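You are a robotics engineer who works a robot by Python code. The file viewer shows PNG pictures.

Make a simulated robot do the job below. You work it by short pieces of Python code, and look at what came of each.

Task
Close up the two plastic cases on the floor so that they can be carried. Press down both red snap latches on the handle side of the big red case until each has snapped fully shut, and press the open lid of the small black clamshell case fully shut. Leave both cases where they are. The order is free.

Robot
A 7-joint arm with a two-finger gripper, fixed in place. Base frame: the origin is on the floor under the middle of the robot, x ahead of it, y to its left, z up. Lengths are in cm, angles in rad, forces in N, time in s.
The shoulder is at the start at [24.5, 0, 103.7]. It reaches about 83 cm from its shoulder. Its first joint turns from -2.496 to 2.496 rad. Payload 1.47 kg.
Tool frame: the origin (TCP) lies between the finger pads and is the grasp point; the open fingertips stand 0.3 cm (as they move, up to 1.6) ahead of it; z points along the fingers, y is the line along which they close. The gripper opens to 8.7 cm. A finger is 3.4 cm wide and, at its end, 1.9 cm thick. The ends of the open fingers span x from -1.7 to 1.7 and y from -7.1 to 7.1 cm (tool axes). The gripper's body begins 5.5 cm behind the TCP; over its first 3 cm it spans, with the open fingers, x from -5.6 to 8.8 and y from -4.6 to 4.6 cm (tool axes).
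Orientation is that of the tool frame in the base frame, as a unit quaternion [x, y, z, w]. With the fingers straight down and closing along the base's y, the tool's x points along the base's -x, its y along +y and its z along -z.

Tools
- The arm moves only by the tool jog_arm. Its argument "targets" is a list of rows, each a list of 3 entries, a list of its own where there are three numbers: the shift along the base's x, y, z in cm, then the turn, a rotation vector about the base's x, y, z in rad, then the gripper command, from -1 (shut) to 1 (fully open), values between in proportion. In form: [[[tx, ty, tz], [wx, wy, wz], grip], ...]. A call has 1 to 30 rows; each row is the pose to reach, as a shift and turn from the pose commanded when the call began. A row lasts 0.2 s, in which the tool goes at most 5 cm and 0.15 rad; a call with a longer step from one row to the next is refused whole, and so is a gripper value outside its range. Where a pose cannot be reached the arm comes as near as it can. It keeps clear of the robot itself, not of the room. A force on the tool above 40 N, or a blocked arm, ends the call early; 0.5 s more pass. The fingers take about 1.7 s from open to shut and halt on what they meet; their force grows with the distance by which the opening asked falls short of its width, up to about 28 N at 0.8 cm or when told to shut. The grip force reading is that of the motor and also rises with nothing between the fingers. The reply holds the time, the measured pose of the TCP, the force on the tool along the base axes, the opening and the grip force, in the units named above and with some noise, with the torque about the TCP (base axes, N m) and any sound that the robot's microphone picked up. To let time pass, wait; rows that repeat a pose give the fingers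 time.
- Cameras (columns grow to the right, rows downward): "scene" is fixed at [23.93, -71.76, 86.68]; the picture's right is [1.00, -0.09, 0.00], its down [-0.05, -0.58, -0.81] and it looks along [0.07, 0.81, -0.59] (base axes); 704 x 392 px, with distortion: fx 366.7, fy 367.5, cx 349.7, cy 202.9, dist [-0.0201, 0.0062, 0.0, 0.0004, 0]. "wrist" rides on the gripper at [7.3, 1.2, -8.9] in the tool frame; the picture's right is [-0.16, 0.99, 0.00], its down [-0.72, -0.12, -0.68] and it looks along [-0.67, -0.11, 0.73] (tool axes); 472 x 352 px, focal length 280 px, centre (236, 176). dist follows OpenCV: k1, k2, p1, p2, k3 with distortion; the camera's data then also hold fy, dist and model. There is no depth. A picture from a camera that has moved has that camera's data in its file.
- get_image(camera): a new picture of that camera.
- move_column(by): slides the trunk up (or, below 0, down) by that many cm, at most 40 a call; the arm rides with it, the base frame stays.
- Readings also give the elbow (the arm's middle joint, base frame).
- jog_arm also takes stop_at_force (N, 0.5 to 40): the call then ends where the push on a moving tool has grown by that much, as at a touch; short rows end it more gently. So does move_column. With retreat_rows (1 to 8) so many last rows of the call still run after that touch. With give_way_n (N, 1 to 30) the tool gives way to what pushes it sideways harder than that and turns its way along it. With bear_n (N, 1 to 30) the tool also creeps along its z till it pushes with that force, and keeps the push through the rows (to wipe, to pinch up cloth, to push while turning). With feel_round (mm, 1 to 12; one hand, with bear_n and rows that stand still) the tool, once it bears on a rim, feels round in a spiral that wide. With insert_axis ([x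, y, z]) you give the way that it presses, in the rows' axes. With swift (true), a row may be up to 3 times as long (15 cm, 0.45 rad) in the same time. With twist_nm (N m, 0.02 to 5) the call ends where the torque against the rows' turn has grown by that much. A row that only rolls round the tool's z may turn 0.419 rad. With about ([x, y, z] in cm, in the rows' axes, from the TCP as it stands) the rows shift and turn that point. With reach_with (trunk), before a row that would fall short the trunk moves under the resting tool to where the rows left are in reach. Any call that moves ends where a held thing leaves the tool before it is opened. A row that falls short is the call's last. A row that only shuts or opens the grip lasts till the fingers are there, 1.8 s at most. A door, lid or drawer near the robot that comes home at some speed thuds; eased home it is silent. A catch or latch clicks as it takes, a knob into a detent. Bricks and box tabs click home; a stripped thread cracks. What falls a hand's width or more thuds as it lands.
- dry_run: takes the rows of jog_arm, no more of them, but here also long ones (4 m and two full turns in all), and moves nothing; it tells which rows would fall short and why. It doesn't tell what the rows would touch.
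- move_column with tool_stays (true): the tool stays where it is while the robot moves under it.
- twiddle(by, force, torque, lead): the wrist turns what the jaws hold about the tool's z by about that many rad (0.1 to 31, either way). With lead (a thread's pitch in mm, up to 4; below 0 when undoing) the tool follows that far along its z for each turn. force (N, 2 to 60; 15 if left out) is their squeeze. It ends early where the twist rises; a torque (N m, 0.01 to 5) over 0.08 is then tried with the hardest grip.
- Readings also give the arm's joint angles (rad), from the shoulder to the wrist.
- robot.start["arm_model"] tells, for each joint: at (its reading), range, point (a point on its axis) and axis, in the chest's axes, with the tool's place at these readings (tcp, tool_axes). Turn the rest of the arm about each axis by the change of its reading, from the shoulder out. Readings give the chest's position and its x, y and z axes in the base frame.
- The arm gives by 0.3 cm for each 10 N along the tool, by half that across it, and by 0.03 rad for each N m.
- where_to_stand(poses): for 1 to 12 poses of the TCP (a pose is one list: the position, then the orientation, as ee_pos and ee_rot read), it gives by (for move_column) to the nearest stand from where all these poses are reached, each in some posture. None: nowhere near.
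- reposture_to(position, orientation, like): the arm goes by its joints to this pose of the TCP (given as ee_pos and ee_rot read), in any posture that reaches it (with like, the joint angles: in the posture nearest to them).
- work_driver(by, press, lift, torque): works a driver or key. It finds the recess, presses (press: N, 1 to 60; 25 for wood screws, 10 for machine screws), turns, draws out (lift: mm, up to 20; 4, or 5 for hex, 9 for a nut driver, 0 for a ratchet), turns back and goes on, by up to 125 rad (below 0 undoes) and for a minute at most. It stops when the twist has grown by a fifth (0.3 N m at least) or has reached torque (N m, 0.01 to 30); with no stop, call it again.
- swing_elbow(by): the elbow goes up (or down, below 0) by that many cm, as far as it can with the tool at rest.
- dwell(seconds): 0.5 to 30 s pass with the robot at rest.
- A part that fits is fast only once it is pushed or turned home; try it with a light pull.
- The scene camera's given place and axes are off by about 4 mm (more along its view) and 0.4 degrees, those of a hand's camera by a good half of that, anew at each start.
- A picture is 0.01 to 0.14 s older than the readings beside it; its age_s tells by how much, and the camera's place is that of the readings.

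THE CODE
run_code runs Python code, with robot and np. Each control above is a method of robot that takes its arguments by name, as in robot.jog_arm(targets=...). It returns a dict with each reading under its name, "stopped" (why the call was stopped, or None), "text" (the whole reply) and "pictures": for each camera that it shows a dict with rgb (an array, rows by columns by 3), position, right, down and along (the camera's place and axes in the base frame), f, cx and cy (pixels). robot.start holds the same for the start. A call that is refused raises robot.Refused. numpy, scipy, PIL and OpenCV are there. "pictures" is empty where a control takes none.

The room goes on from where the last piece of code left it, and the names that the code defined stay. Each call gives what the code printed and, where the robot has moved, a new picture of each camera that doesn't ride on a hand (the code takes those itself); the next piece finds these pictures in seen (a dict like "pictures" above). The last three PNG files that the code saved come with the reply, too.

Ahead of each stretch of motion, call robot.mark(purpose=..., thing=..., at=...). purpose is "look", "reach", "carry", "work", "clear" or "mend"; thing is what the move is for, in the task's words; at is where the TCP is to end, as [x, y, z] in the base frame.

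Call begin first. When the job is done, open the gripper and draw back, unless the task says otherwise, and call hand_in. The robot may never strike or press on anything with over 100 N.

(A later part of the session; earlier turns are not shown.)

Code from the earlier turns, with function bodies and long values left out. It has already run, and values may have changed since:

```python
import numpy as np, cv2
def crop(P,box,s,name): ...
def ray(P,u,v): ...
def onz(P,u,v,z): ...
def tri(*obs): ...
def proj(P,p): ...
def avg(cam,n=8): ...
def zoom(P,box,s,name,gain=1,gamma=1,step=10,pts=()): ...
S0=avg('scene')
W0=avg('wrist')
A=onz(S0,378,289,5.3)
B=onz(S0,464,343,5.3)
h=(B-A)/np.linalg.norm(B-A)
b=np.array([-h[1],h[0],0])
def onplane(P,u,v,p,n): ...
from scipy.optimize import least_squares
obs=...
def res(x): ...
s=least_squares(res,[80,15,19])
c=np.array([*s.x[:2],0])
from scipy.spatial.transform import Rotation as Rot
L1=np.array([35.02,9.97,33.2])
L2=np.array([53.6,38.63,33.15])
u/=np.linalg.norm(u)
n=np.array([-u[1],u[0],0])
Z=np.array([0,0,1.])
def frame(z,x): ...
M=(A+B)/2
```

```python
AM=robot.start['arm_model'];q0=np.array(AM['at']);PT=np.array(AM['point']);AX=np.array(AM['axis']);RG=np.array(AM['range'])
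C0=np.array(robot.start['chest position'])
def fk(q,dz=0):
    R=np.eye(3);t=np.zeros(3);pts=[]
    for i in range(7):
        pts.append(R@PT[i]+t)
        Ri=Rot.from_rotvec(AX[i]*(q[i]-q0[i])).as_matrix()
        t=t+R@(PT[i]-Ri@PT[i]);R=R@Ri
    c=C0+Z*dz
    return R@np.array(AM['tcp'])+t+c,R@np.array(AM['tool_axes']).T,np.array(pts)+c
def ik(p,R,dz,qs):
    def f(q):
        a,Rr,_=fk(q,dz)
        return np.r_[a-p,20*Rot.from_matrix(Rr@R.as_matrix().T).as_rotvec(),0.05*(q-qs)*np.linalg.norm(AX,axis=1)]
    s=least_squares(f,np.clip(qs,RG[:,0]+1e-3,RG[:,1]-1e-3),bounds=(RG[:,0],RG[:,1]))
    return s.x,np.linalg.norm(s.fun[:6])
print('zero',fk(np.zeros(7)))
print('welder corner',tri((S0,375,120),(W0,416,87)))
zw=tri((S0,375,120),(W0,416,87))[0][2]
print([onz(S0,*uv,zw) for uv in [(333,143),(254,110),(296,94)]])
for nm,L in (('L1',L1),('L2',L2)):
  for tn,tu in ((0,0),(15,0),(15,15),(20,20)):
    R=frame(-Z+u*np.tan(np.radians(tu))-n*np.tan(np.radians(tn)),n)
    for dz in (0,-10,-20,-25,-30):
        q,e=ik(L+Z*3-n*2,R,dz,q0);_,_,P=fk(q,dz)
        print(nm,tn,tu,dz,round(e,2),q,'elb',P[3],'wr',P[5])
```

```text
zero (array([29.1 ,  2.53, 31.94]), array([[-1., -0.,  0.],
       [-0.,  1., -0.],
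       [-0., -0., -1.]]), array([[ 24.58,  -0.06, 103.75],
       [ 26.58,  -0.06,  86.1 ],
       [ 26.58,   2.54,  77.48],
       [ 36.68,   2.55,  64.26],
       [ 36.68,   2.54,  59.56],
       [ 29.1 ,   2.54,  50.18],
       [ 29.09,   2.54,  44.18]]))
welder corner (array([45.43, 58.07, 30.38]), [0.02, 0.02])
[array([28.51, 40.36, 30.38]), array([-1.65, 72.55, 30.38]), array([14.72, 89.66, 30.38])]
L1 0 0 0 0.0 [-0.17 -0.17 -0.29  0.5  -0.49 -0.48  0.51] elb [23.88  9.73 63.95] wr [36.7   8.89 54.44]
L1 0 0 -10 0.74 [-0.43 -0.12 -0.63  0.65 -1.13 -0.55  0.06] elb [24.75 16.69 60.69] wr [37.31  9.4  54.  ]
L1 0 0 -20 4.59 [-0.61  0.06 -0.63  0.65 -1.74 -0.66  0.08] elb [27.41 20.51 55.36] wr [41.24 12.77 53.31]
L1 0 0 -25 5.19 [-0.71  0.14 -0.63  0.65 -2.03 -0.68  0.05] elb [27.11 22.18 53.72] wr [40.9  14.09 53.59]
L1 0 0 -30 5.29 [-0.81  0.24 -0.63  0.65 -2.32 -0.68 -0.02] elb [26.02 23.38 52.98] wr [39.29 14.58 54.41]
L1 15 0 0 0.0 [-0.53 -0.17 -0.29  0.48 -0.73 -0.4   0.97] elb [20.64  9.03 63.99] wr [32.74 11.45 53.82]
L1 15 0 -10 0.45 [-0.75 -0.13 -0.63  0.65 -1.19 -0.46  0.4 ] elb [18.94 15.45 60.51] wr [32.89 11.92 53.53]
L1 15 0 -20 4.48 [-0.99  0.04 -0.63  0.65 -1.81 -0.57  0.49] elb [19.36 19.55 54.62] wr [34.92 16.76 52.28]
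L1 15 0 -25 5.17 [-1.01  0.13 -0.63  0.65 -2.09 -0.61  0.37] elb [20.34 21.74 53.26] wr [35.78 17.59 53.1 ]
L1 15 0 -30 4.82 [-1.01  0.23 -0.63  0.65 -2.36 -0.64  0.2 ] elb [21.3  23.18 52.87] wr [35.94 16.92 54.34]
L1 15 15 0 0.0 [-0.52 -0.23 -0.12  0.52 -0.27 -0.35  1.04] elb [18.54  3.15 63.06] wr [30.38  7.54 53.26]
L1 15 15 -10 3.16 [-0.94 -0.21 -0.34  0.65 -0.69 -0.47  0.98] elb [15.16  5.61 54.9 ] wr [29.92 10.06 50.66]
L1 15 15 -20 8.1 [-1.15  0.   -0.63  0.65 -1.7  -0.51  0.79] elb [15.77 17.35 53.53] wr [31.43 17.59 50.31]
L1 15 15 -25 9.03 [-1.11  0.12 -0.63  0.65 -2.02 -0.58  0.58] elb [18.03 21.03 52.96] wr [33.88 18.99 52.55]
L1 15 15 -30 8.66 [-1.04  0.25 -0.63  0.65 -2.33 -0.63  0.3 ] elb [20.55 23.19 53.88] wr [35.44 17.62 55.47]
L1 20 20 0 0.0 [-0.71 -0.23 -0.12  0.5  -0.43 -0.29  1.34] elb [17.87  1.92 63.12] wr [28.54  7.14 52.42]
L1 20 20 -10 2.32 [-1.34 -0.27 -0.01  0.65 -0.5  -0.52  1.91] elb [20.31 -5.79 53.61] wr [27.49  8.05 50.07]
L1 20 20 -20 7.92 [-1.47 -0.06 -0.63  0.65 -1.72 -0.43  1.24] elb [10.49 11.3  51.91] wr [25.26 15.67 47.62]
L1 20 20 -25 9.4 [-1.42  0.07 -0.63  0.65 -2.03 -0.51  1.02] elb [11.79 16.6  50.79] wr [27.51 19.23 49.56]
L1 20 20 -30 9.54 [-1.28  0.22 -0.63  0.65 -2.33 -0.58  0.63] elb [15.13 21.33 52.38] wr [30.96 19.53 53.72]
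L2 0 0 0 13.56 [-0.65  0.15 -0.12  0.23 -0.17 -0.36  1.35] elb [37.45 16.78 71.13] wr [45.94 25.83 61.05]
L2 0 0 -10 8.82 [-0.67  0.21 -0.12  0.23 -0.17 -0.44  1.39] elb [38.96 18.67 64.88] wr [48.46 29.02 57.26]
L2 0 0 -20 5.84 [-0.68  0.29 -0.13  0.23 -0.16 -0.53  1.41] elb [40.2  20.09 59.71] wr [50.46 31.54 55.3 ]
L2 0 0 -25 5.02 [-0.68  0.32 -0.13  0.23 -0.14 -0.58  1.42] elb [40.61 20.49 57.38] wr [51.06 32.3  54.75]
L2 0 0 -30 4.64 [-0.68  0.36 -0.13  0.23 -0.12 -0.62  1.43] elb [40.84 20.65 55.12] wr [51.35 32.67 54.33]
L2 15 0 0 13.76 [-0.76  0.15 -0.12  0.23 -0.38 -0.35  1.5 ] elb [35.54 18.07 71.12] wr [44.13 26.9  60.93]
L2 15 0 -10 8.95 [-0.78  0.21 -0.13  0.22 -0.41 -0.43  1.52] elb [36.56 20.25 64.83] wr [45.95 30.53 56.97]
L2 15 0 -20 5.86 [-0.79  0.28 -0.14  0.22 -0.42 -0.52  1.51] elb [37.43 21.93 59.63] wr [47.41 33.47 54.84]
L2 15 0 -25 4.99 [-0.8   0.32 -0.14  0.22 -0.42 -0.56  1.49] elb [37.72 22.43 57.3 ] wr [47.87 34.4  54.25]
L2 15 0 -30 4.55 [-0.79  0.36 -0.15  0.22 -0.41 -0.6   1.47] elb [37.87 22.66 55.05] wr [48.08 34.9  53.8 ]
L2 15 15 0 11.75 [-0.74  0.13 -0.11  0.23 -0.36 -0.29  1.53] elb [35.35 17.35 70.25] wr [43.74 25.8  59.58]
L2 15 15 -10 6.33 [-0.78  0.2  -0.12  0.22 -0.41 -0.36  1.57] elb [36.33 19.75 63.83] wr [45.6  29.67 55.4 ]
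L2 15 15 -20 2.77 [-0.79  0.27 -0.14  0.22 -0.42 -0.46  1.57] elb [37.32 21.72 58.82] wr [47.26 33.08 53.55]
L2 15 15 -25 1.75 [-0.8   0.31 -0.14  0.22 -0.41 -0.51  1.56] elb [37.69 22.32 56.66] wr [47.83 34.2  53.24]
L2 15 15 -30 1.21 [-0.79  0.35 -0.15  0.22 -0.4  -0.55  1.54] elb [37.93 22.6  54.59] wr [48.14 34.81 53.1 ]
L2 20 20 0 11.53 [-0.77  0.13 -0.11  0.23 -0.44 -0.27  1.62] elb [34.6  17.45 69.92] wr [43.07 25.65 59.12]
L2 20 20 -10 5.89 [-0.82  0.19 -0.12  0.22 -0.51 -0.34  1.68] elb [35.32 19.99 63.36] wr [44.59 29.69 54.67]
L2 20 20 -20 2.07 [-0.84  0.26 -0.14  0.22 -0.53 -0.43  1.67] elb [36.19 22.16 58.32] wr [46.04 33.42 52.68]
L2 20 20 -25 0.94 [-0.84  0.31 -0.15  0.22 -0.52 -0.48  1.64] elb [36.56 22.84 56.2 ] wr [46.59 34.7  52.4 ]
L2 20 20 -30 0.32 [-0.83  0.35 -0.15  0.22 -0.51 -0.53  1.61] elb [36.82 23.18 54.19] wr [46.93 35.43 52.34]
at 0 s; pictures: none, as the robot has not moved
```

```python
def fk(q,dz=0):
    R=np.eye(3);p=C0+Z*dz+np.array([24.5,0,8.5]);pts=[p.copy()]
    X=np.array([1.,0,0]);Y=np.array([0,1.,0])
    seq=[(-Z,q[0],8.5)]+[(-Y,q[1],4.7)]*3+[(-X,q[2],4.7)]*2+[(-Y,q[3],4.7)]*4+[(-Z,q[4],4.84)]+[(-Y,q[5],4.7)]*2+[(-Y,q[5],6.0),(-Z,q[6],12.24)]
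    for (a,t,l),s in zip(seq,SG):
        R=R@Rot.from_rotvec(a*t*s).as_matrix();p=p-R[:,2]*l;pts.append(p.copy())
    return p,R@np.diag([-1.,1,-1]),np.array(pts)
SG=np.ones(15)
p,R,P=fk(q0);print(p,R,P-C0)
print([proj(S0,x) for x in P[6:]])
R=frame(-Z-n*np.tan(np.radians(12)),n)
R0=Rot.from_quat(robot.start['ee_rot'])
r=robot.dry_run(targets=[[list(L1+Z*8-n*3-np.array(robot.start['ee_pos'])),list((R*R0.inv()).as_rotvec()),-1]]);print(r)
for nm,L in (('L1',L1),('L2',L2)):
  for tn,tu in ((0,0),(15,0),(15,10)):
    R=frame(-Z+u*np.tan(np.radians(tu))-n*np.tan(np.radians(tn)),n)
    for dz in (0,-10,-15,-20,-25,-30):
        q,e=ik(L+Z*3-n*2,R,dz,q0);_,_,P=fk(q,dz)
        print(nm,tn,tu,dz,round(e,2),q,'elb',P[9],'wr',P[11],P[13])
```

```text
[31.19 34.12 59.52] [[-1.  0. -0.]
 [ 0.  1.  0.]
 [ 0.  0. -1.]] [[ 24.5    0.     8.5 ]
 [ 24.5    0.     0.  ]
 [ 24.85   0.58  -4.65]
 [ 25.54   1.71  -9.16]
 [ 26.55   3.39 -13.43]
 [ 25.17   6.14 -16.99]
 [ 21.85   9.03 -18.64]
 [ 19.77  13.19 -19.31]
 [ 19.31  17.85 -18.87]
 [ 20.57  22.13 -17.42]
 [ 23.3   25.25 -15.21]
 [ 26.12  28.47 -12.93]
 [ 29.15  31.93 -13.85]
 [ 31.12  34.18 -17.49]
 [ 31.11  34.18 -23.49]
 [ 31.11  34.18 -35.73]]
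[array([301.68,   2.22]), array([292.02,   3.2 ]), array([290.51,  -2.15]), array([296.41, -12.2 ]), array([308.18, -25.09]), array([319.88, -37.87]), array([332.42, -34.14]), array([340.17, -17.6 ]), array([340.49,   9.08]), array([341.09,  58.01])]
{'stopped': None, 'text': 'every row is in reach', 'every row is in reach': '', 'pictures': {}}
L1 0 0 0 0.0 [-0.24 -0.15 -0.27  0.46 -0.5  -0.45  0.68] elb [21.67  7.36 63.53] wr [30.96  8.3  61.55] [36.7   8.88 54.44]
L1 0 0 -10 0.0 [-0.73 -0.14 -0.54  0.62 -0.94 -0.56  0.52] elb [20.52  9.7  59.54] wr [30.    9.22 60.5 ] [36.7   8.88 54.44]
L1 0 0 -15 2.23 [-0.82 -0.07 -0.63  0.65 -1.29 -0.59  0.43] elb [22.61 13.11 57.75] wr [31.96 11.85 59.16] [38.54 10.55 53.17]
L1 0 0 -20 4.43 [-0.84  0.02 -0.63  0.65 -1.59 -0.65  0.36] elb [25.26 16.25 55.5 ] wr [34.26 14.74 58.27] [40.87 12.55 52.72]
L1 0 0 -25 5.74 [-0.91  0.09 -0.63  0.65 -1.88 -0.68  0.31] elb [26.03 18.72 53.7 ] wr [34.65 17.24 57.52] [41.45 14.38 52.62]
L1 0 0 -30 6.75 [-1.01  0.17 -0.63  0.65 -2.17 -0.68  0.27] elb [25.25 20.74 52.4 ] wr [33.46 19.36 57.07] [40.59 16.03 53.  ]
L1 15 0 0 0.0 [-0.58 -0.15 -0.27  0.44 -0.75 -0.39  1.13] elb [18.65  5.59 63.3 ] wr [26.81  9.79 60.68] [32.74 11.45 53.82]
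L1 15 0 -10 0.0 [-1.07 -0.15 -0.52  0.61 -1.09 -0.49  0.95] elb [16.77  6.73 58.94] wr [25.67 10.13 59.43] [32.74 11.45 53.82]
L1 15 0 -15 1.69 [-1.24 -0.1  -0.63  0.65 -1.41 -0.51  0.87] elb [16.91  9.77 57.1 ] wr [25.98 12.54 58.08] [33.29 13.16 52.7 ]
L1 15 0 -20 4.11 [-1.26 -0.02 -0.63  0.65 -1.69 -0.57  0.82] elb [17.95 13.57 54.33] wr [26.84 16.18 56.59] [34.47 16.1  51.78]
L1 15 0 -25 5.5 [-1.3   0.07 -0.51  0.65 -1.87 -0.68  0.66] elb [19.63 16.79 50.46] wr [27.4  18.97 55.56] [35.55 18.01 52.21]
L1 15 0 -30 5.94 [-1.28  0.16 -0.56  0.65 -2.21 -0.68  0.48] elb [20.41 20.18 50.63] wr [28.19 20.88 56.1 ] [36.19 18.53 53.1 ]
L1 15 10 0 0.0 [-0.58 -0.19 -0.22  0.46 -0.55 -0.33  1.13] elb [16.91  2.65 63.2 ] wr [25.04  6.64 60.21] [31.13  8.84 53.57]
L1 15 10 -10 0.0 [-1.19 -0.2  -0.54  0.63 -0.93 -0.42  1.  ] elb [15.24  3.18 59.27] wr [24.1   6.72 59.1 ] [31.13  8.84 53.57]
L1 15 10 -15 3.33 [-1.34 -0.14 -0.63  0.65 -1.26 -0.44  1.04] elb [15.39  6.38 56.22] wr [24.18 10.08 56.4 ] [31.42 11.84 51.05]
L1 15 10 -20 6.26 [-1.38 -0.05 -0.63  0.65 -1.6  -0.51  1.02] elb [16.12 10.97 53.22] wr [24.7  14.77 54.92] [32.36 15.93 50.17]
L1 15 10 -25 8.01 [-1.4   0.05 -0.49  0.65 -1.78 -0.66  0.85] elb [18.24 15.39 49.27] wr [25.6  18.55 54.46] [33.93 18.79 51.38]
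L1 15 10 -30 8.5 [-1.35  0.15 -0.52  0.65 -2.14 -0.68  0.59] elb [19.45 19.86 49.81] wr [26.85 21.02 55.72] [35.16 19.4  53.1 ]
L2 0 0 0 7.05 [-0.89  0.32 -0.   -0.   -0.   -0.26  1.46] elb [41.97 21.24 70.99] wr [46.93 27.31 65.54] [50.15 31.27 57.74]
L2 0 0 -10 2.63 [-0.89  0.39 -0.    0.   -0.   -0.36  1.46] elb [44.16 23.92 66.38] wr [49.73 30.74 62.73] [53.18 34.98 55.27]
L2 0 0 -15 1.02 [-0.89  0.42 -0.    0.01 -0.   -0.42  1.46] elb [45.06 25.02 64.52] wr [50.86 32.13 61.91] [54.44 36.52 54.67]
L2 0 0 -20 0.0 [-0.8   0.42 -0.06  0.07 -0.04 -0.52  1.49] elb [45.55 24.98 61.14] wr [51.39 32.52 60.9 ] [55.27 37.54 54.39]
L2 0 0 -25 0.0 [-0.68  0.41 -0.15  0.15 -0.1  -0.61  1.5 ] elb [45.5  24.47 57.35] wr [51.01 31.84 59.84] [55.28 37.54 54.39]
L2 0 0 -30 0.0 [-0.65  0.42 -0.17  0.18 -0.11 -0.67  1.51] elb [45.7  24.6  54.93] wr [50.81 31.5  59.1 ] [55.28 37.54 54.39]
L2 15 0 0 7.18 [-0.98  0.32 -0.01 -0.   -0.33 -0.26  1.75] elb [39.57 22.72 70.7 ] wr [43.79 29.23 65.14] [47.46 32.9  57.4 ]
L2 15 0 -10 2.69 [-0.99  0.38 -0.01  0.   -0.29 -0.36  1.7 ] elb [41.06 25.87 65.95] wr [45.69 33.29 62.13] [49.69 37.17 54.75]
L2 15 0 -15 1.03 [-1.    0.42 -0.01  0.01 -0.28 -0.42  1.67] elb [41.7  27.19 64.03] wr [46.49 34.95 61.23] [50.66 38.95 54.08]
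L2 15 0 -20 0.0 [-0.9   0.41 -0.08  0.08 -0.31 -0.52  1.63] elb [42.01 27.22 60.48] wr [46.76 35.49 60.14] [51.31 40.11 53.77]
L2 15 0 -25 0.0 [-0.8   0.4  -0.16  0.16 -0.39 -0.61  1.57] elb [41.8  26.82 56.66] wr [46.27 34.9  59.04] [51.32 40.11 53.77]
L2 15 0 -30 0.0 [-0.77  0.41 -0.19  0.19 -0.43 -0.67  1.52] elb [41.82 27.08 54.17] wr [45.93 34.66 58.25] [51.32 40.11 53.77]
L2 15 10 0 5.45 [-0.98  0.31 -0.01 -0.01 -0.39 -0.21  1.85] elb [39.2  22.09 69.81] wr [43.28 28.37 63.9 ] [47.06 32.24 56.27]
L2 15 10 -10 0.55 [-0.99  0.37 -0.01  0.   -0.33 -0.32  1.77] elb [40.76 25.52 65.1 ] wr [45.29 32.81 60.95] [49.4  36.91 53.7 ]
L2 15 10 -15 0.0 [-0.76  0.31 -0.17  0.14 -0.47 -0.46  1.67] elb [40.08 24.11 59.59] wr [44.89 32.35 59.34] [49.71 37.5  53.52]
L2 15 10 -20 0.0 [-0.68  0.3  -0.25  0.21 -0.58 -0.54  1.57] elb [39.37 24.16 56.13] wr [44.29 32.04 58.3 ] [49.71 37.5  53.52]
L2 15 10 -25 0.0 [-0.65  0.31 -0.3   0.25 -0.65 -0.6   1.5 ] elb [39.06 24.71 53.47] wr [43.84 31.96 57.43] [49.71 37.5  53.52]
L2 15 10 -30 0.0 [-0.64  0.33 -0.33  0.28 -0.69 -0.66  1.44] elb [39.15 25.38 51.28] wr [43.53 31.93 56.66] [49.71 37.5  53.52]
at 0 s; pictures: scene
```

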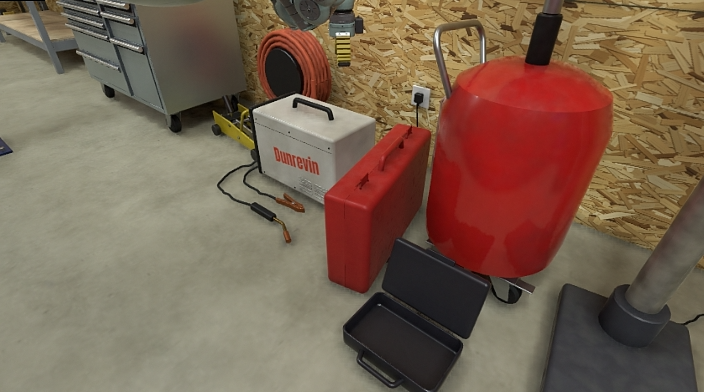

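```python
def Rl(tn,tu): return frame(-Z+u*np.tan(np.radians(tu))-n*np.tan(np.radians(tn)),n)
def tcpE(L,s,zh,R,du=0):
    m=R.as_matrix();return L+n*s+Z*zh+u*du-1.6*m[:,2]-1.7*m[:,0]
HT=[np.array([60,24,52.])+(np.array([55,26,66.])-np.array([60,24,52.]))*t for t in np.linspace(0,1,8)]+[np.array([55.5,26,68.])+np.array([13,7.3,0])*t for t in np.linspace(0,1,8)]
def clr(P): return min(np.linalg.norm(p-hh) for p in P for hh in HT)
print('wall',onz(S0,580,222,0),onz(S0,650,250,0),onz(W0,246,240,0),onz(W0,310,208,0))
for dz in (-10,-12,-14):
  for nm,L,tn,tu in (('L2',L2,12,10),('L2',L2,12,15),('L2',L2,12,20),('L1',L1,10,0),('L1',L1,10,-12),('L1',L1,8,-20)):
    R=Rl(tn,tu);out=[]
    for s,zh in ((-2,7),(-1.5,1.8),(2.4,-0.8),(2.4,4)):
        q,e=ik(tcpE(L,s,zh,R,du=np.sign(tu)*1.0),R,dz,q0);P=fk(q,dz)[2];out.append((round(e,2),round(q[2],2),round(q[3],2),round(clr(P),1)))
    print(dz,nm,tn,tu,[tuple(map(float,o)) for o in out])
```

```text
wall [120.39  27.17   0.  ] [135.52  10.36   0.  ] [123.47  23.82   0.  ] [106.78  50.16   0.  ]
-10 L2 12 10 [(0.0, -0.16, 0.14, 9.7), (0.63, -0.01, 0.0, 11.0), (1.69, -0.01, -0.0, 14.4), (0.0, -0.06, 0.06, 13.7)]
-10 L2 12 15 [(0.0, -0.23, 0.19, 10.1), (0.0, -0.1, 0.09, 11.3), (0.62, -0.01, -0.0, 14.8), (0.0, -0.17, 0.14, 14.1)]
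-10 L2 12 20 [(0.0, -0.28, 0.23, 10.1), (0.0, -0.18, 0.15, 12.1), (0.0, -0.09, 0.07, 15.6), (0.0, -0.23, 0.19, 14.8)]
-10 L1 10 0 [(2.49, -0.63, 0.65, 24.0), (0.0, -0.53, 0.63, 27.4), (0.0, -0.52, 0.58, 29.7), (0.8, -0.63, 0.65, 28.2)]
-10 L1 10 -12 [(0.01, -0.63, 0.65, 23.4), (0.0, -0.49, 0.58, 24.7), (0.0, -0.49, 0.54, 27.3), (0.0, -0.55, 0.61, 26.0)]
-10 L1 8 -20 [(0.0, -0.5, 0.59, 20.8), (0.0, -0.46, 0.53, 22.2), (0.0, -0.45, 0.49, 24.9), (0.0, -0.52, 0.56, 23.6)]
-12 L2 12 10 [(0.0, -0.2, 0.17, 9.9), (0.01, -0.05, 0.04, 11.2), (0.87, -0.01, 0.0, 14.5), (0.0, -0.14, 0.12, 13.9)]
-12 L2 12 15 [(0.0, -0.26, 0.22, 10.2), (0.0, -0.17, 0.14, 11.6), (0.0, -0.08, 0.06, 15.3), (0.0, -0.22, 0.18, 14.3)]
-12 L2 12 20 [(0.0, -0.31, 0.25, 10.2), (0.0, -0.22, 0.19, 12.2), (0.0, -0.17, 0.13, 16.0), (0.0, -0.27, 0.22, 15.0)]
-12 L1 10 0 [(3.49, -0.63, 0.65, 22.8), (0.6, -0.63, 0.65, 27.0), (0.0, -0.56, 0.62, 29.7), (2.02, -0.63, 0.65, 27.4)]
-12 L1 10 -12 [(0.87, -0.63, 0.65, 22.5), (0.0, -0.51, 0.61, 24.7), (0.0, -0.52, 0.57, 27.3), (0.0, -0.56, 0.64, 26.0)]
-12 L1 8 -20 [(0.0, -0.52, 0.61, 20.8), (0.0, -0.48, 0.55, 22.2), (0.0, -0.49, 0.52, 24.9), (0.0, -0.54, 0.58, 23.6)]
-14 L2 12 10 [(0.0, -0.23, 0.2, 10.0), (0.0, -0.13, 0.11, 11.4), (0.11, -0.01, 0.0, 14.6), (0.0, -0.18, 0.16, 14.1)]
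-14 L2 12 15 [(0.0, -0.29, 0.24, 10.3), (0.0, -0.21, 0.18, 12.0), (0.0, -0.15, 0.13, 15.6), (0.0, -0.25, 0.21, 14.6)]
-14 L2 12 20 [(0.0, -0.33, 0.27, 10.3), (0.0, -0.26, 0.22, 12.3), (0.0, -0.22, 0.17, 16.4), (0.0, -0.3, 0.24, 15.1)]
-14 L1 10 0 [(4.32, -0.63, 0.65, 21.7), (1.86, -0.63, 0.65, 25.9), (0.27, -0.63, 0.65, 29.6), (3.07, -0.63, 0.65, 26.7)]
-14 L1 10 -12 [(1.59, -0.63, 0.65, 21.7), (0.0, -0.52, 0.64, 24.7), (0.0, -0.55, 0.6, 27.3), (0.63, -0.63, 0.65, 25.6)]
-14 L1 8 -20 [(0.0, -0.55, 0.63, 20.8), (0.0, -0.5, 0.58, 22.2), (0.0, -0.52, 0.55, 24.9), (0.0, -0.55, 0.61, 23.6)]
at 0 s; pictures: none, as the robot has not moved
```

```python
from scipy.spatial.transform import Slerp
from scipy.interpolate import PchipInterpolator
ST={'p':np.array(robot.start['ee_pos'],float),'R':Rot.from_quat(robot.start['ee_rot']),'r':robot.start}
def upd(r,show=True):
    ST['p']=np.array(r['ee_pos'],float);ST['R']=Rot.from_quat(r['ee_rot']);ST['r']=r
    if show: print(r['text'])
    return r
def rows(wps,grip=-1,v=3.0,w=0.1,ease=True,N=None):
    ps=[ST['p']]+[np.array(a,float) for a,_ in wps];Rs=[ST['R']]+[r for _,r in wps]
    d=[max(np.linalg.norm(ps[i+1]-ps[i])/v,(Rs[i+1]*Rs[i].inv()).magnitude()/w,1e-3) for i in range(len(wps))]
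    T=np.r_[0,np.cumsum(d)]
    if N is None: N=int(min(30,max(1,np.ceil(T[-1]*(1.25 if ease else 1)))))
    x=np.arange(1,N+1)/N
    if ease:
        a=.2;x=np.where(x<a,x*x/(2*a),np.where(x>1-a,1-a-(1-x)**2/(2*a),x-a/2))/(1-a)
    t=np.clip(x*T[-1],0,T[-1]);P=PchipInterpolator(T,np.array(ps))(t);Q=Slerp(T,Rot.concatenate(Rs))(t)
    return [[(P[i]-ps[0]).tolist(),(Q[i]*Rs[0].inv()).as_rotvec().tolist(),grip] for i in range(N)]
robot.mark(purpose='reach',thing='far red snap latch of the big red case',at=(ST['p']-Z*16).tolist())
upd(robot.move_column(by=-16))
R2=Rl(14,7);p=tcpE(L2,-1.5,5.0,R2,du=0.5)
rw=rows([(p,R2)]);d=robot.dry_run(targets=rw);print(d['text'],p)
if 'every row' in d['text']:
    robot.mark(purpose='reach',thing='far red snap latch of the big red case',at=p.tolist())
    upd(robot.jog_arm(targets=rw))
    W1=avg('wrist',4);S1=avg('scene',4)
    pts=[L2+u*2.2,L2-u*2.2,L2+u*1.95+Z*2.8,L2-u*1.95+Z*2.8]
    zoom(W1,(0,0,472,352),2,'a.png',step=40,pts=pts)
    zoom(S1,(320,0,500,170),6,'b.png',step=20,pts=pts+[ST['p']])
```

```text
t: 3.1
ee_pos: [31.05, 34.25, 43.56]
ee_rot: [0.001, 1.0, 0.0, 0.0]
wrist_force: [0.4, 0.9, -0.2]
ft_torque: [-0.01, 0.02, 0.01]
finger_gap: 8.68
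grip_force: 0.0
joint angles: [-1.033, 0.143, -0.578, 0.435, -1.234, -0.688, 0.855]
elbow: [20.6, 22.43, 61.99]
trunk travel left (down, up): [-16.7, 107.3]
chest position: [-0.04, 0.03, 79.47]
chest axes: [[1.0, 0.0, 0.0], [0.0, 1.0, 0.0], [0.0, 0.0, 1.0]]
every row is in reach [56.06 37.34 40.1 ]
t: 5.9
ee_pos: [55.97, 37.17, 40.1]
ee_rot: [0.287, 0.949, 0.024, 0.132]
wrist_force: [0.3, 0.7, -0.1]
ft_torque: [0.0, 0.01, -0.06]
finger_gap: 0.01
grip_force: 18.1
joint angles: [-0.529, 0.349, -0.312, 0.131, -0.548, -0.517, 1.646]
elbow: [41.73, 24.06, 62.57]
joints allow a turn about the tool's z of: [1.396, -4.887]
trunk travel left (down, up): [-16.7, 107.3]
chest position: [-0.04, 0.04, 79.47]
chest axes: [[1.0, 0.0, 0.0], [0.0, 1.0, 0.0001], [0.0, -0.0001, 1.0]]
at 6 s; pictures: scene, a.png, b.png
```

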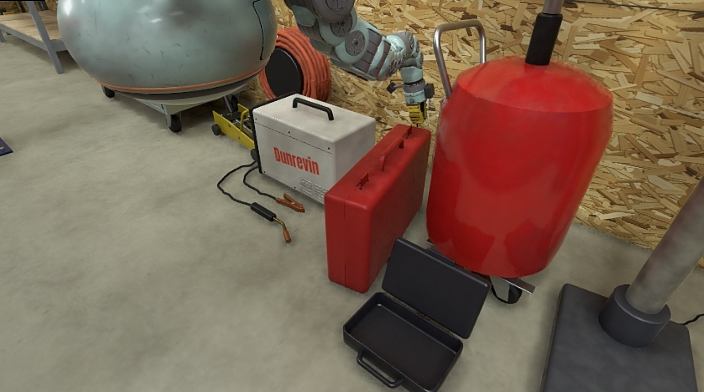

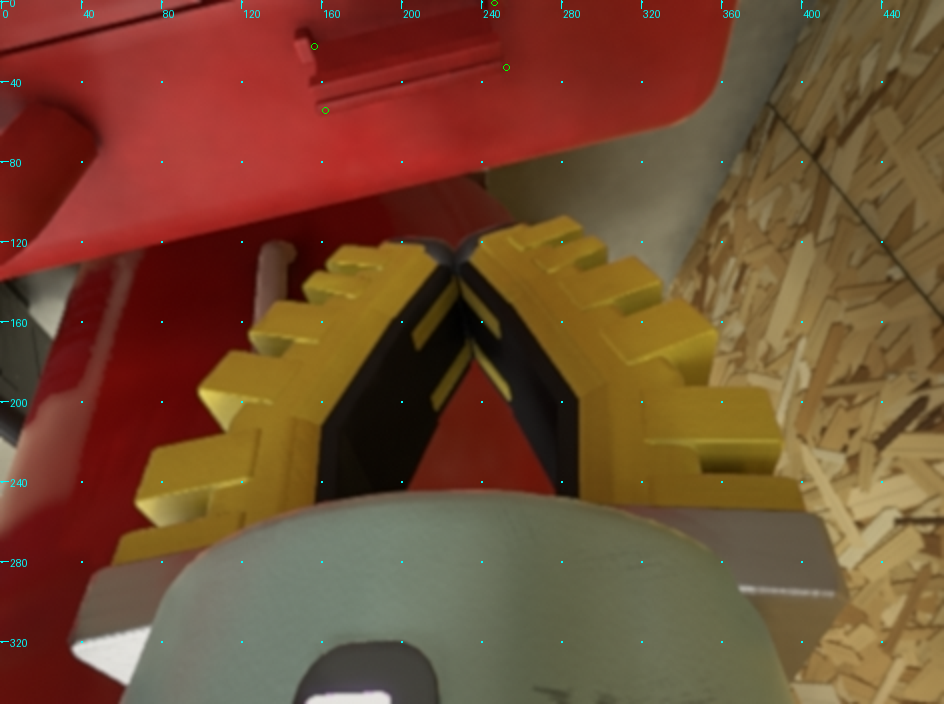

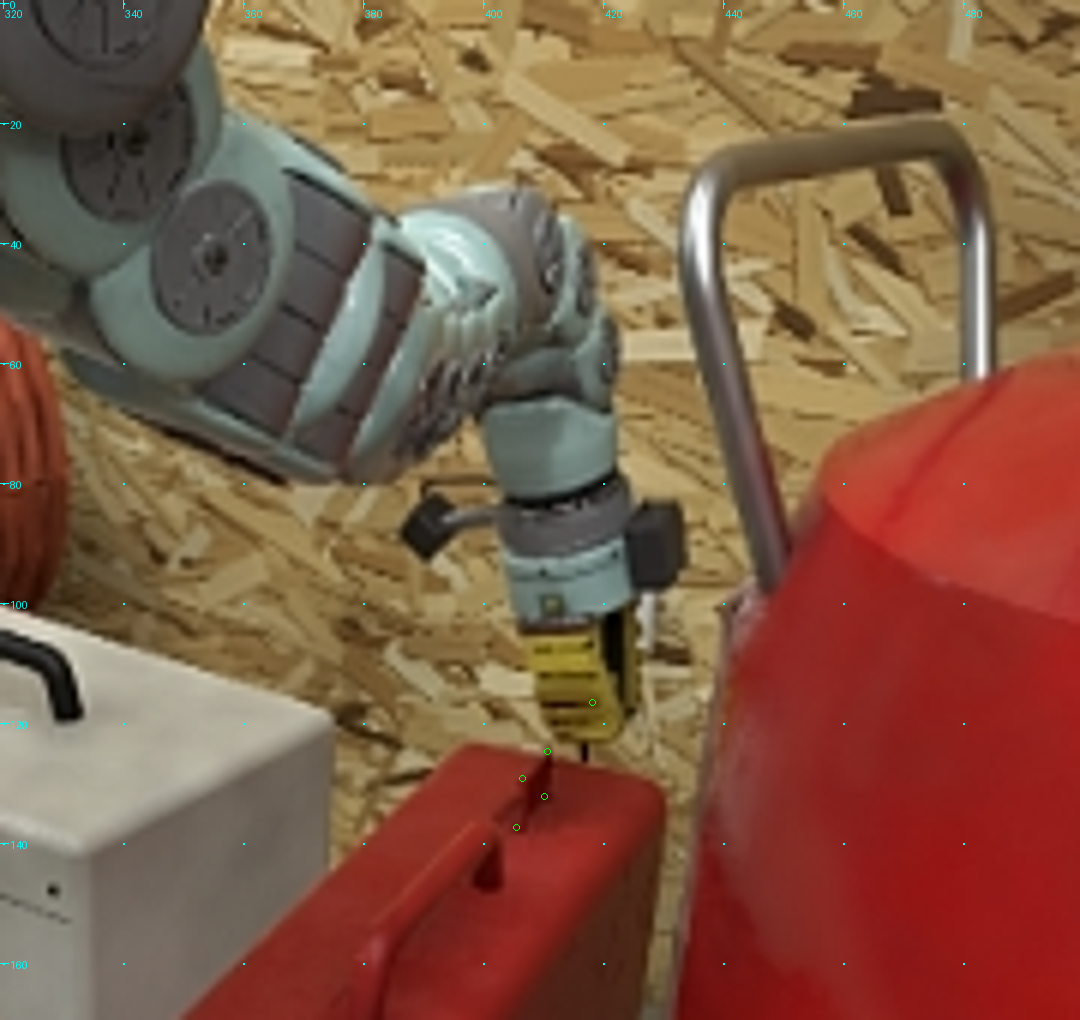

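```python
m=ST['R'].as_matrix()
for uv in [(228,130),(210,118),(245,114),(192,121),(262,112)]:
    q=onplane(W1,*uv,ST['p']+m[:,0]*1.7,m[:,0]);print(uv,m.T@(q-ST['p']))
def Epos(L):
    m=ST['R'].as_matrix();e=ST['p']+1.6*m[:,2]+1.7*m[:,0]-L;return np.array([e@n,e[2],e@u])
print(Epos(L2))
du=0.3
wp=[(tcpE(L2,s,zh,R2,du),R2) for s,zh in ((-1.3,2.6),(-0.6,1.8),(0.9,1.8),(2.1,1.5))]
rw=rows(wp,v=0.5);d=robot.dry_run(targets=rw);print(d['text'],len(rw))
if 'every row' in d['text']:
    robot.mark(purpose='work',thing='far red snap latch of the big red case',at=wp[-1][0].tolist())
    upd(robot.jog_arm(targets=rw,stop_at_force=6));print(Epos(L2))
    W2=avg('wrist',4);S2=avg('scene',4)
    zoom(W2,(100,0,360,200),4,'a.png',step=20,pts=pts)
    zoom(S2,(380,95,445,160),14,'b.png',step=10,pts=pts)
```

```text
(228, 130) [ 1.7   0.05 -0.28]
(210, 118) [ 1.7  -0.7   0.75]
(245, 114) [1.7  0.71 0.68]
(192, 121) [ 1.7  -1.44  0.72]
(262, 112) [1.7  1.37 0.65]
[-1.51  5.01  0.3 ]
every row is in reach 16
t: 9.5
ee_pos: [53.03, 39.13, 36.57]
ee_rot: [0.287, 0.949, 0.024, 0.132]
wrist_force: [0.3, -0.1, 0.0]
ft_torque: [-0.03, 0.01, 0.0]
finger_gap: 0.01
grip_force: 18.6
joint angles: [-0.684, 0.379, -0.244, 0.056, -0.466, -0.445, 1.806]
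elbow: [40.66, 26.07, 62.48]
joints allow a turn about the tool's z of: [1.222, -4.887]
trunk travel left (down, up): [-16.7, 107.3]
chest position: [-0.04, 0.03, 79.47]
chest axes: [[1.0, 0.0, 0.0], [0.0, 1.0, 0.0], [0.0, 0.0, 1.0]]
[2.02 1.48 0.34]
at 9 s; pictures: scene, a.png, b.png
```

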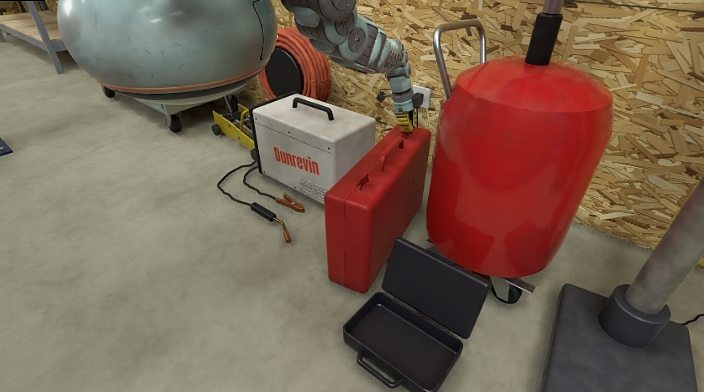

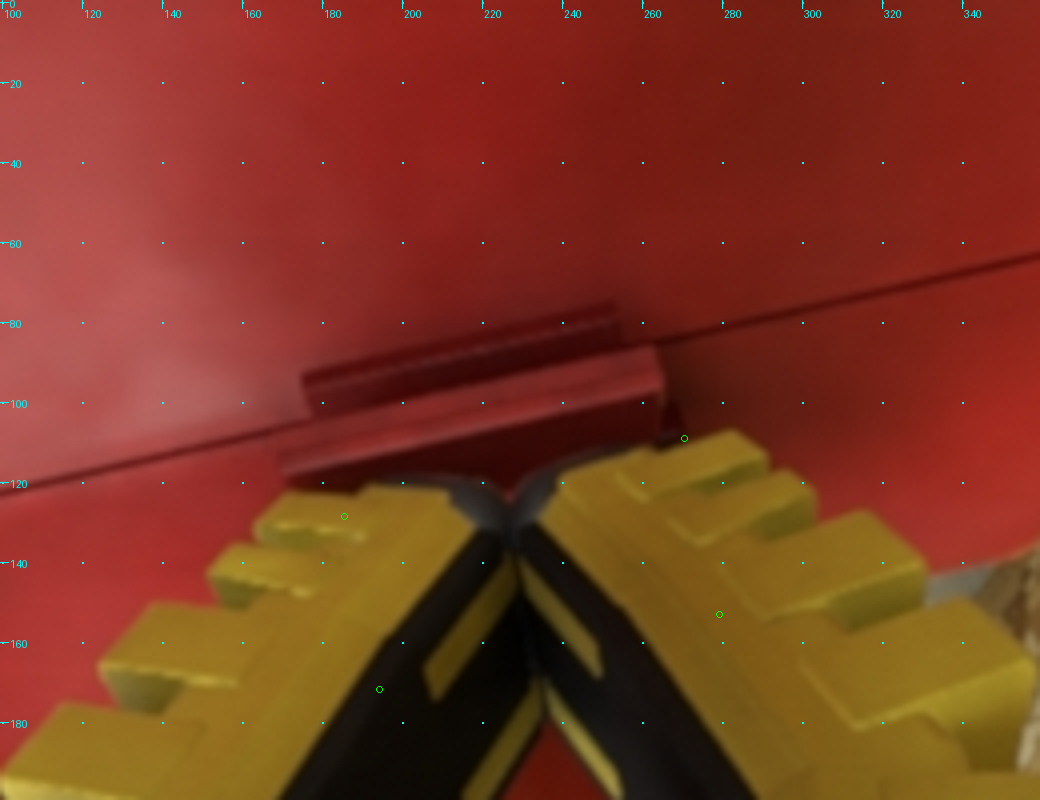

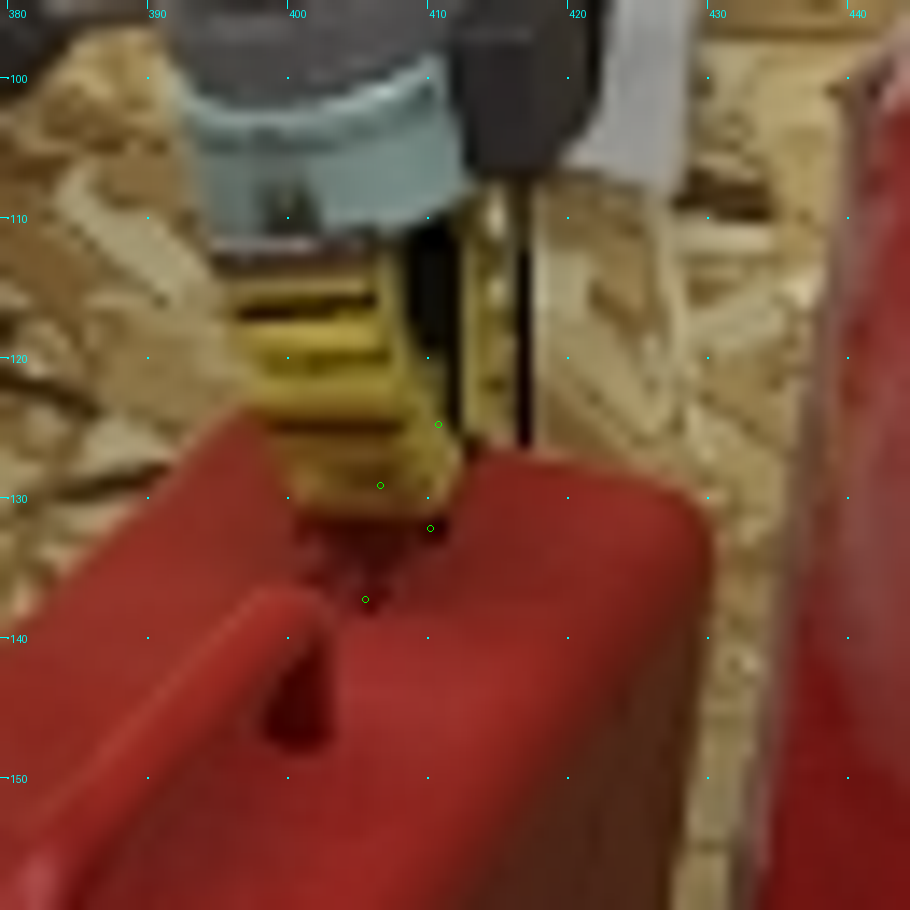

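```python
wp=[(tcpE(L2,2.1,-1.5,R2,du),R2)]
rw=rows(wp,v=0.2,ease=False);d=robot.dry_run(targets=rw);print(d['text'],len(rw))
if 'every row' in d['text']:
    robot.mark(purpose='work',thing='far red snap latch of the big red case',at=wp[-1][0].tolist())
    upd(robot.jog_arm(targets=rw,stop_at_force=22));print(Epos(L2))
    W3=avg('wrist',4);S3=avg('scene',4)
    zoom(W3,(100,0,360,200),4,'a.png',step=20,pts=pts)
    zoom(S3,(380,95,445,160),14,'b.png',step=10,pts=pts)
```

```text
every row is in reach 15
t: 12.5
ee_pos: [53.24, 39.36, 35.41]
ee_rot: [0.287, 0.948, 0.02, 0.136]
wrist_force: [0.6, -2.1, 5.6]
ft_torque: [-0.08, 0.09, 0.04]
finger_gap: 0.01
grip_force: 17.6
joint angles: [-0.841, 0.415, -0.143, -0.003, -0.382, -0.393, 1.834]
elbow: [41.07, 27.14, 62.74]
joints allow a turn about the tool's z of: [1.222, -4.887]
trunk travel left (down, up): [-17.0, 107.0]
chest position: [0.06, 0.05, 79.44]
chest axes: [[1.0, 0.0, 0.0006], [0.0, 1.0, -0.0002], [-0.0006, 0.0002, 1.0]]
heard: click
stopped in row 12: the force on the tool changed by as much as was asked; the commanded pose now lies on the row's line, as far along as the tool got
[1.95 0.3  0.64]
at 12 s; pictures: scene, a.png, b.png
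```

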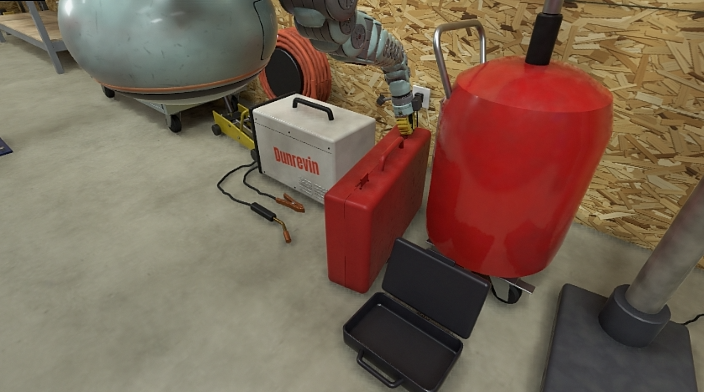

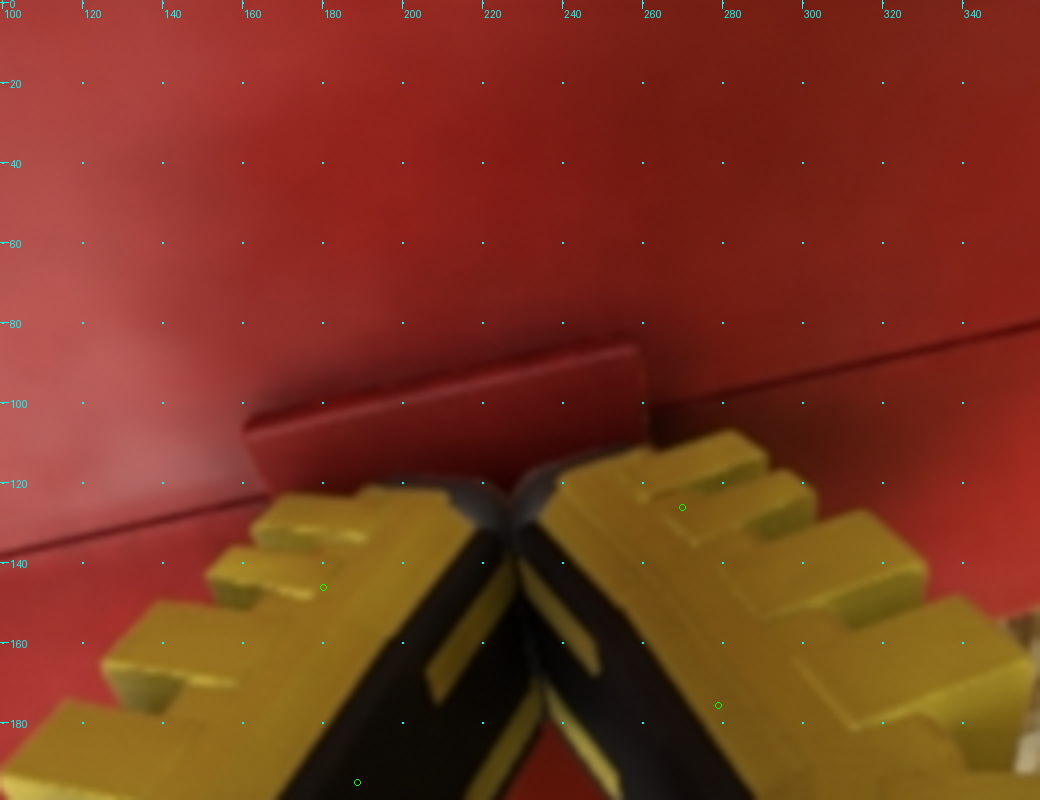

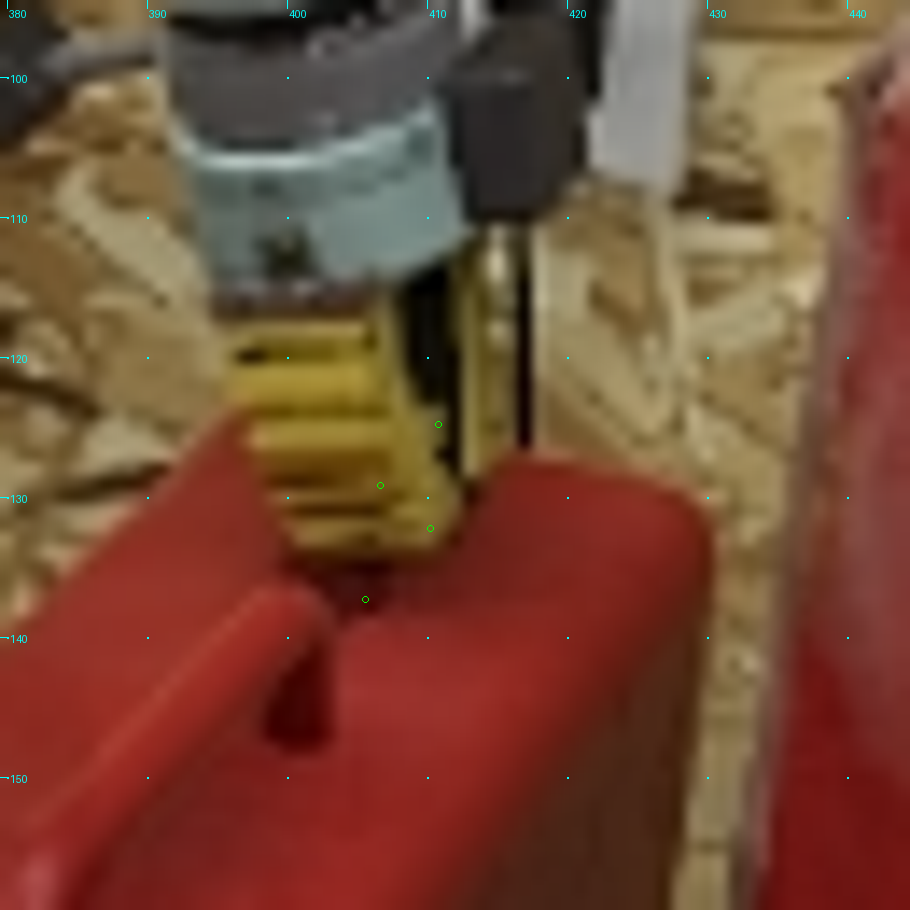

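```python
def loc(p,L): e=np.array(p)-L;return np.array([e@n,e[2],e@u])
for nm,ob in {'rib a':((W0,280,147),(W2,175,93)),'rib b':((W0,299,154),(W2,252,75)),'tip a':((W0,274.5,165.5),(W1,158,54),(S0,407,129)),'tip b':((W0,296.5,173.2),(W1,250,29.5),(S0,411,124.3)),'hinge a':((W0,272,154.5),(W1,151,22),(S0,406,137.3))}.items():
    p,e=tri(*ob);print(nm,loc(p,L2),e)
for nm,P,a,c,zs in (('W1',W1,(158,54),(250,29.5),(2.4,2.8,3.2)),('W2',W2,(170,118),(265,95.5),(1.2,1.6,2.0,2.4)),('W3',W3,(160,107.5),(258.5,86),(0,.3,.6,.9,1.2))):
    for z in zs:
        p1=onz(P,*a,L2[2]+z);p2=onz(P,*c,L2[2]+z);print(nm,z,loc(p1,L2),loc(p2,L2),round(np.linalg.norm(p1-p2),2))
for z in (-.6,-.3,0):
    print(z,[loc(onz(P,*uv,L2[2]+z),L2) for P,uv in ((W0,(255,141)),(W1,(0,26)),(W2,(100,122)),(W3,(100,138)))])
zoom(W3,(150,70,280,135),8,'a.png',gain=1.8,step=10)
zoom(W2,(150,65,280,135),8,'b.png',gain=1.8,step=10)
zoom(W1,(135,0,265,65),8,'c.png',gain=1.5,step=10)
```

```text
rib a [ 2.05 -0.03 -2.  ] [0.13, 0.13]
rib b [ 2.   -0.12  1.53] [0.12, 0.12]
tip a [ 0.    2.76 -2.11] [0.19, 0.04, 0.22]
tip b [0.08 2.81 1.84] [0.19, 0.09, 0.25]
hinge a [ 0.    0.01 -2.36] [0.08, 0.12, 0.19]
W1 2.4 [-0.15  2.4  -2.19] [-0.05  2.4   1.9 ] 4.09
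W1 2.8 [ 0.08  2.8  -2.1 ] [0.18 2.8  1.85] 3.95
W1 3.2 [ 0.3   3.2  -2.01] [0.4 3.2 1.8] 3.81
W2 1.2 [ 1.97  1.2  -2.35] [2.01 1.2  1.78] 4.13
W2 1.6 [ 2.33  1.6  -2.23] [2.37 1.6  1.72] 3.95
W2 2.0 [ 2.68  2.   -2.11] [2.72 2.   1.65] 3.76
W2 2.4 [ 3.04  2.4  -1.99] [3.07 2.4  1.59] 3.58
W3 0 [ 2.54  0.   -2.22] [2.49 0.   1.85] 4.07
W3 0.3 [ 2.79  0.3  -2.12] [2.74 0.3  1.81] 3.93
W3 0.6 [ 3.04  0.6  -2.03] [2.99 0.6  1.77] 3.8
W3 0.9 [ 3.28  0.9  -1.93] [3.24 0.9  1.73] 3.66
W3 1.2 [ 3.53  1.2  -1.84] [3.49 1.2  1.69] 3.53
-0.6 [array([ 0.99, -0.6 , -5.84]), array([ 1.21, -0.6 , -9.24]), array([ 1.12, -0.6 , -6.17]), array([ 1.09, -0.6 , -5.68])]
-0.3 [array([ 1.18, -0.3 , -5.95]), array([ 1.32, -0.3 , -9.04]), array([ 1.37, -0.3 , -5.99]), array([ 1.37, -0.3 , -5.48])]
0 [array([ 1.37,  0.  , -6.06]), array([ 1.43,  0.  , -8.84]), array([ 1.62,  0.  , -5.81]), array([ 1.65,  0.  , -5.28])]
at 12 s; pictures: a.png, b.png, c.png
```

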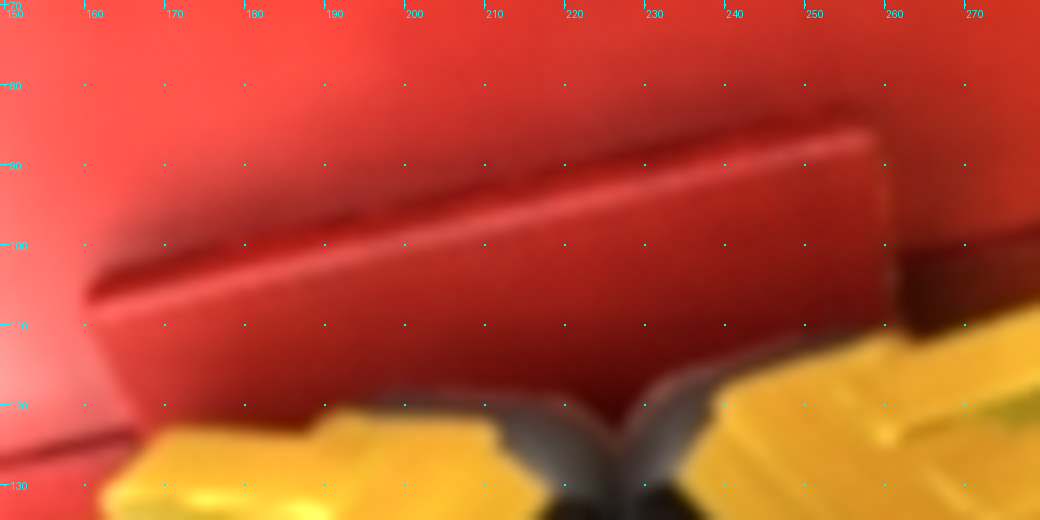

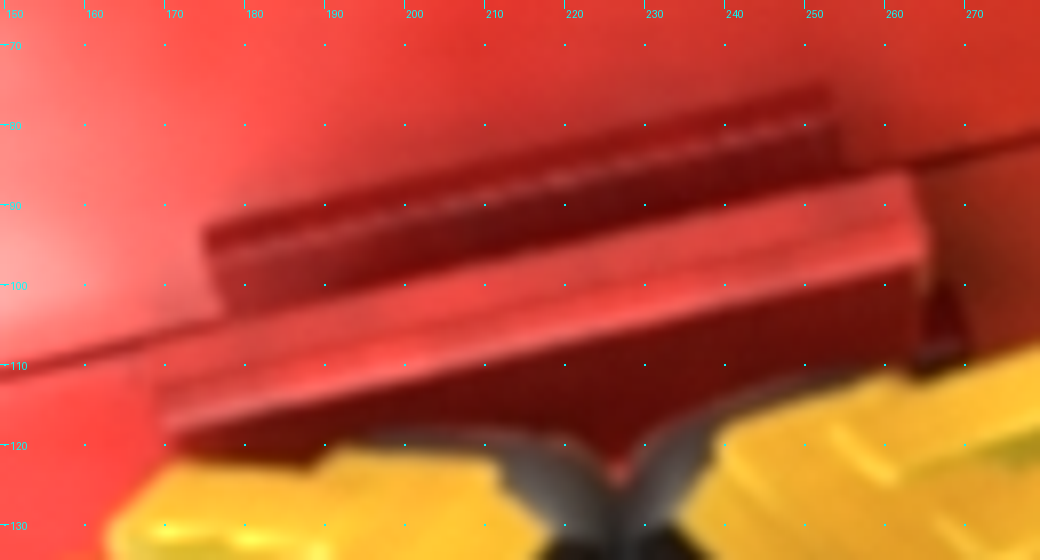

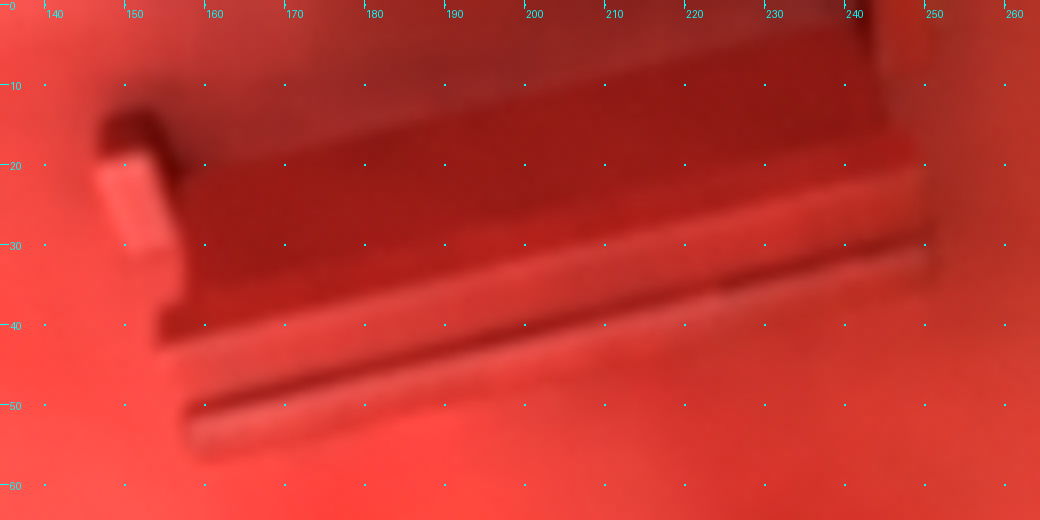

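```python
robot.mark(purpose='clear',thing='far red snap latch of the big red case',at=(ST['p']+Z*10).tolist())
upd(robot.move_column(by=10))
S4=avg('scene',4);zoom(S4,(385,110,440,155),16,'c.png',gain=1.3,step=10)
R1=Rl(12,-3);p=tcpE(L1,-1.5,4.0,R1,du=-0.2)
mid=tcpE(L1,-1.5,7.0,R1,du=7)
rw=rows([(mid,Rl(12,-3)),(p,R1)]);d=robot.dry_run(targets=rw);print(d['text'],p)
if 'every row' in d['text']:
    robot.mark(purpose='reach',thing='near red snap latch of the big red case',at=p.tolist())
    upd(robot.jog_arm(targets=rw));print(Epos(L1))
    W5=avg('wrist',4);S5=avg('scene',4)
    pts=[L1+u*2.2,L1-u*2.2,L1+u*1.95+Z*2.8,L1-u*1.95+Z*2.8]
    zoom(W5,(0,0,472,352),2,'a.png',step=40,pts=pts)
    zoom(S5,(320,110,440,210),9,'b.png',step=20,pts=pts+[ST['p']])
```

```text
t: 14.3
ee_pos: [52.92, 39.26, 45.15]
ee_rot: [0.288, 0.948, 0.025, 0.134]
wrist_force: [0.1, -0.7, 0.5]
ft_torque: [0.02, -0.01, -0.01]
finger_gap: 0.01
grip_force: 18.8
joint angles: [-0.782, 0.405, -0.18, 0.005, -0.412, -0.398, 1.847]
elbow: [40.8, 26.74, 72.94]
trunk travel left (down, up): [-27.0, 97.0]
chest position: [-0.07, -0.02, 89.47]
chest axes: [[1.0, 0.0, -0.0003], [0.0, 1.0, -0.0002], [0.0003, 0.0002, 1.0]]
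every row is in reach [37.34  8.35 39.12]
t: 18.2
ee_pos: [37.46, 8.3, 39.31]
ee_rot: [0.28, 0.954, -0.055, 0.093]
wrist_force: [-0.5, -0.3, -0.7]
ft_torque: [-0.02, -0.01, -0.01]
finger_gap: 0.01
grip_force: 18.8
joint angles: [-0.84, -0.147, -0.487, 0.583, -1.031, -0.501, 0.806]
elbow: [18.51, 8.7, 62.47]
joints allow a turn about the tool's z of: [0.349, -5.236]
trunk travel left (down, up): [-27.0, 97.0]
chest position: [-0.04, 0.0, 89.42]
chest axes: [[1.0, 0.0, 0.0], [0.0, 1.0, 0.0], [0.0, 0.0, 1.0]]
[-1.63  4.19 -0.17]
at 18 s; pictures: scene, c.png, a.png, b.png
```

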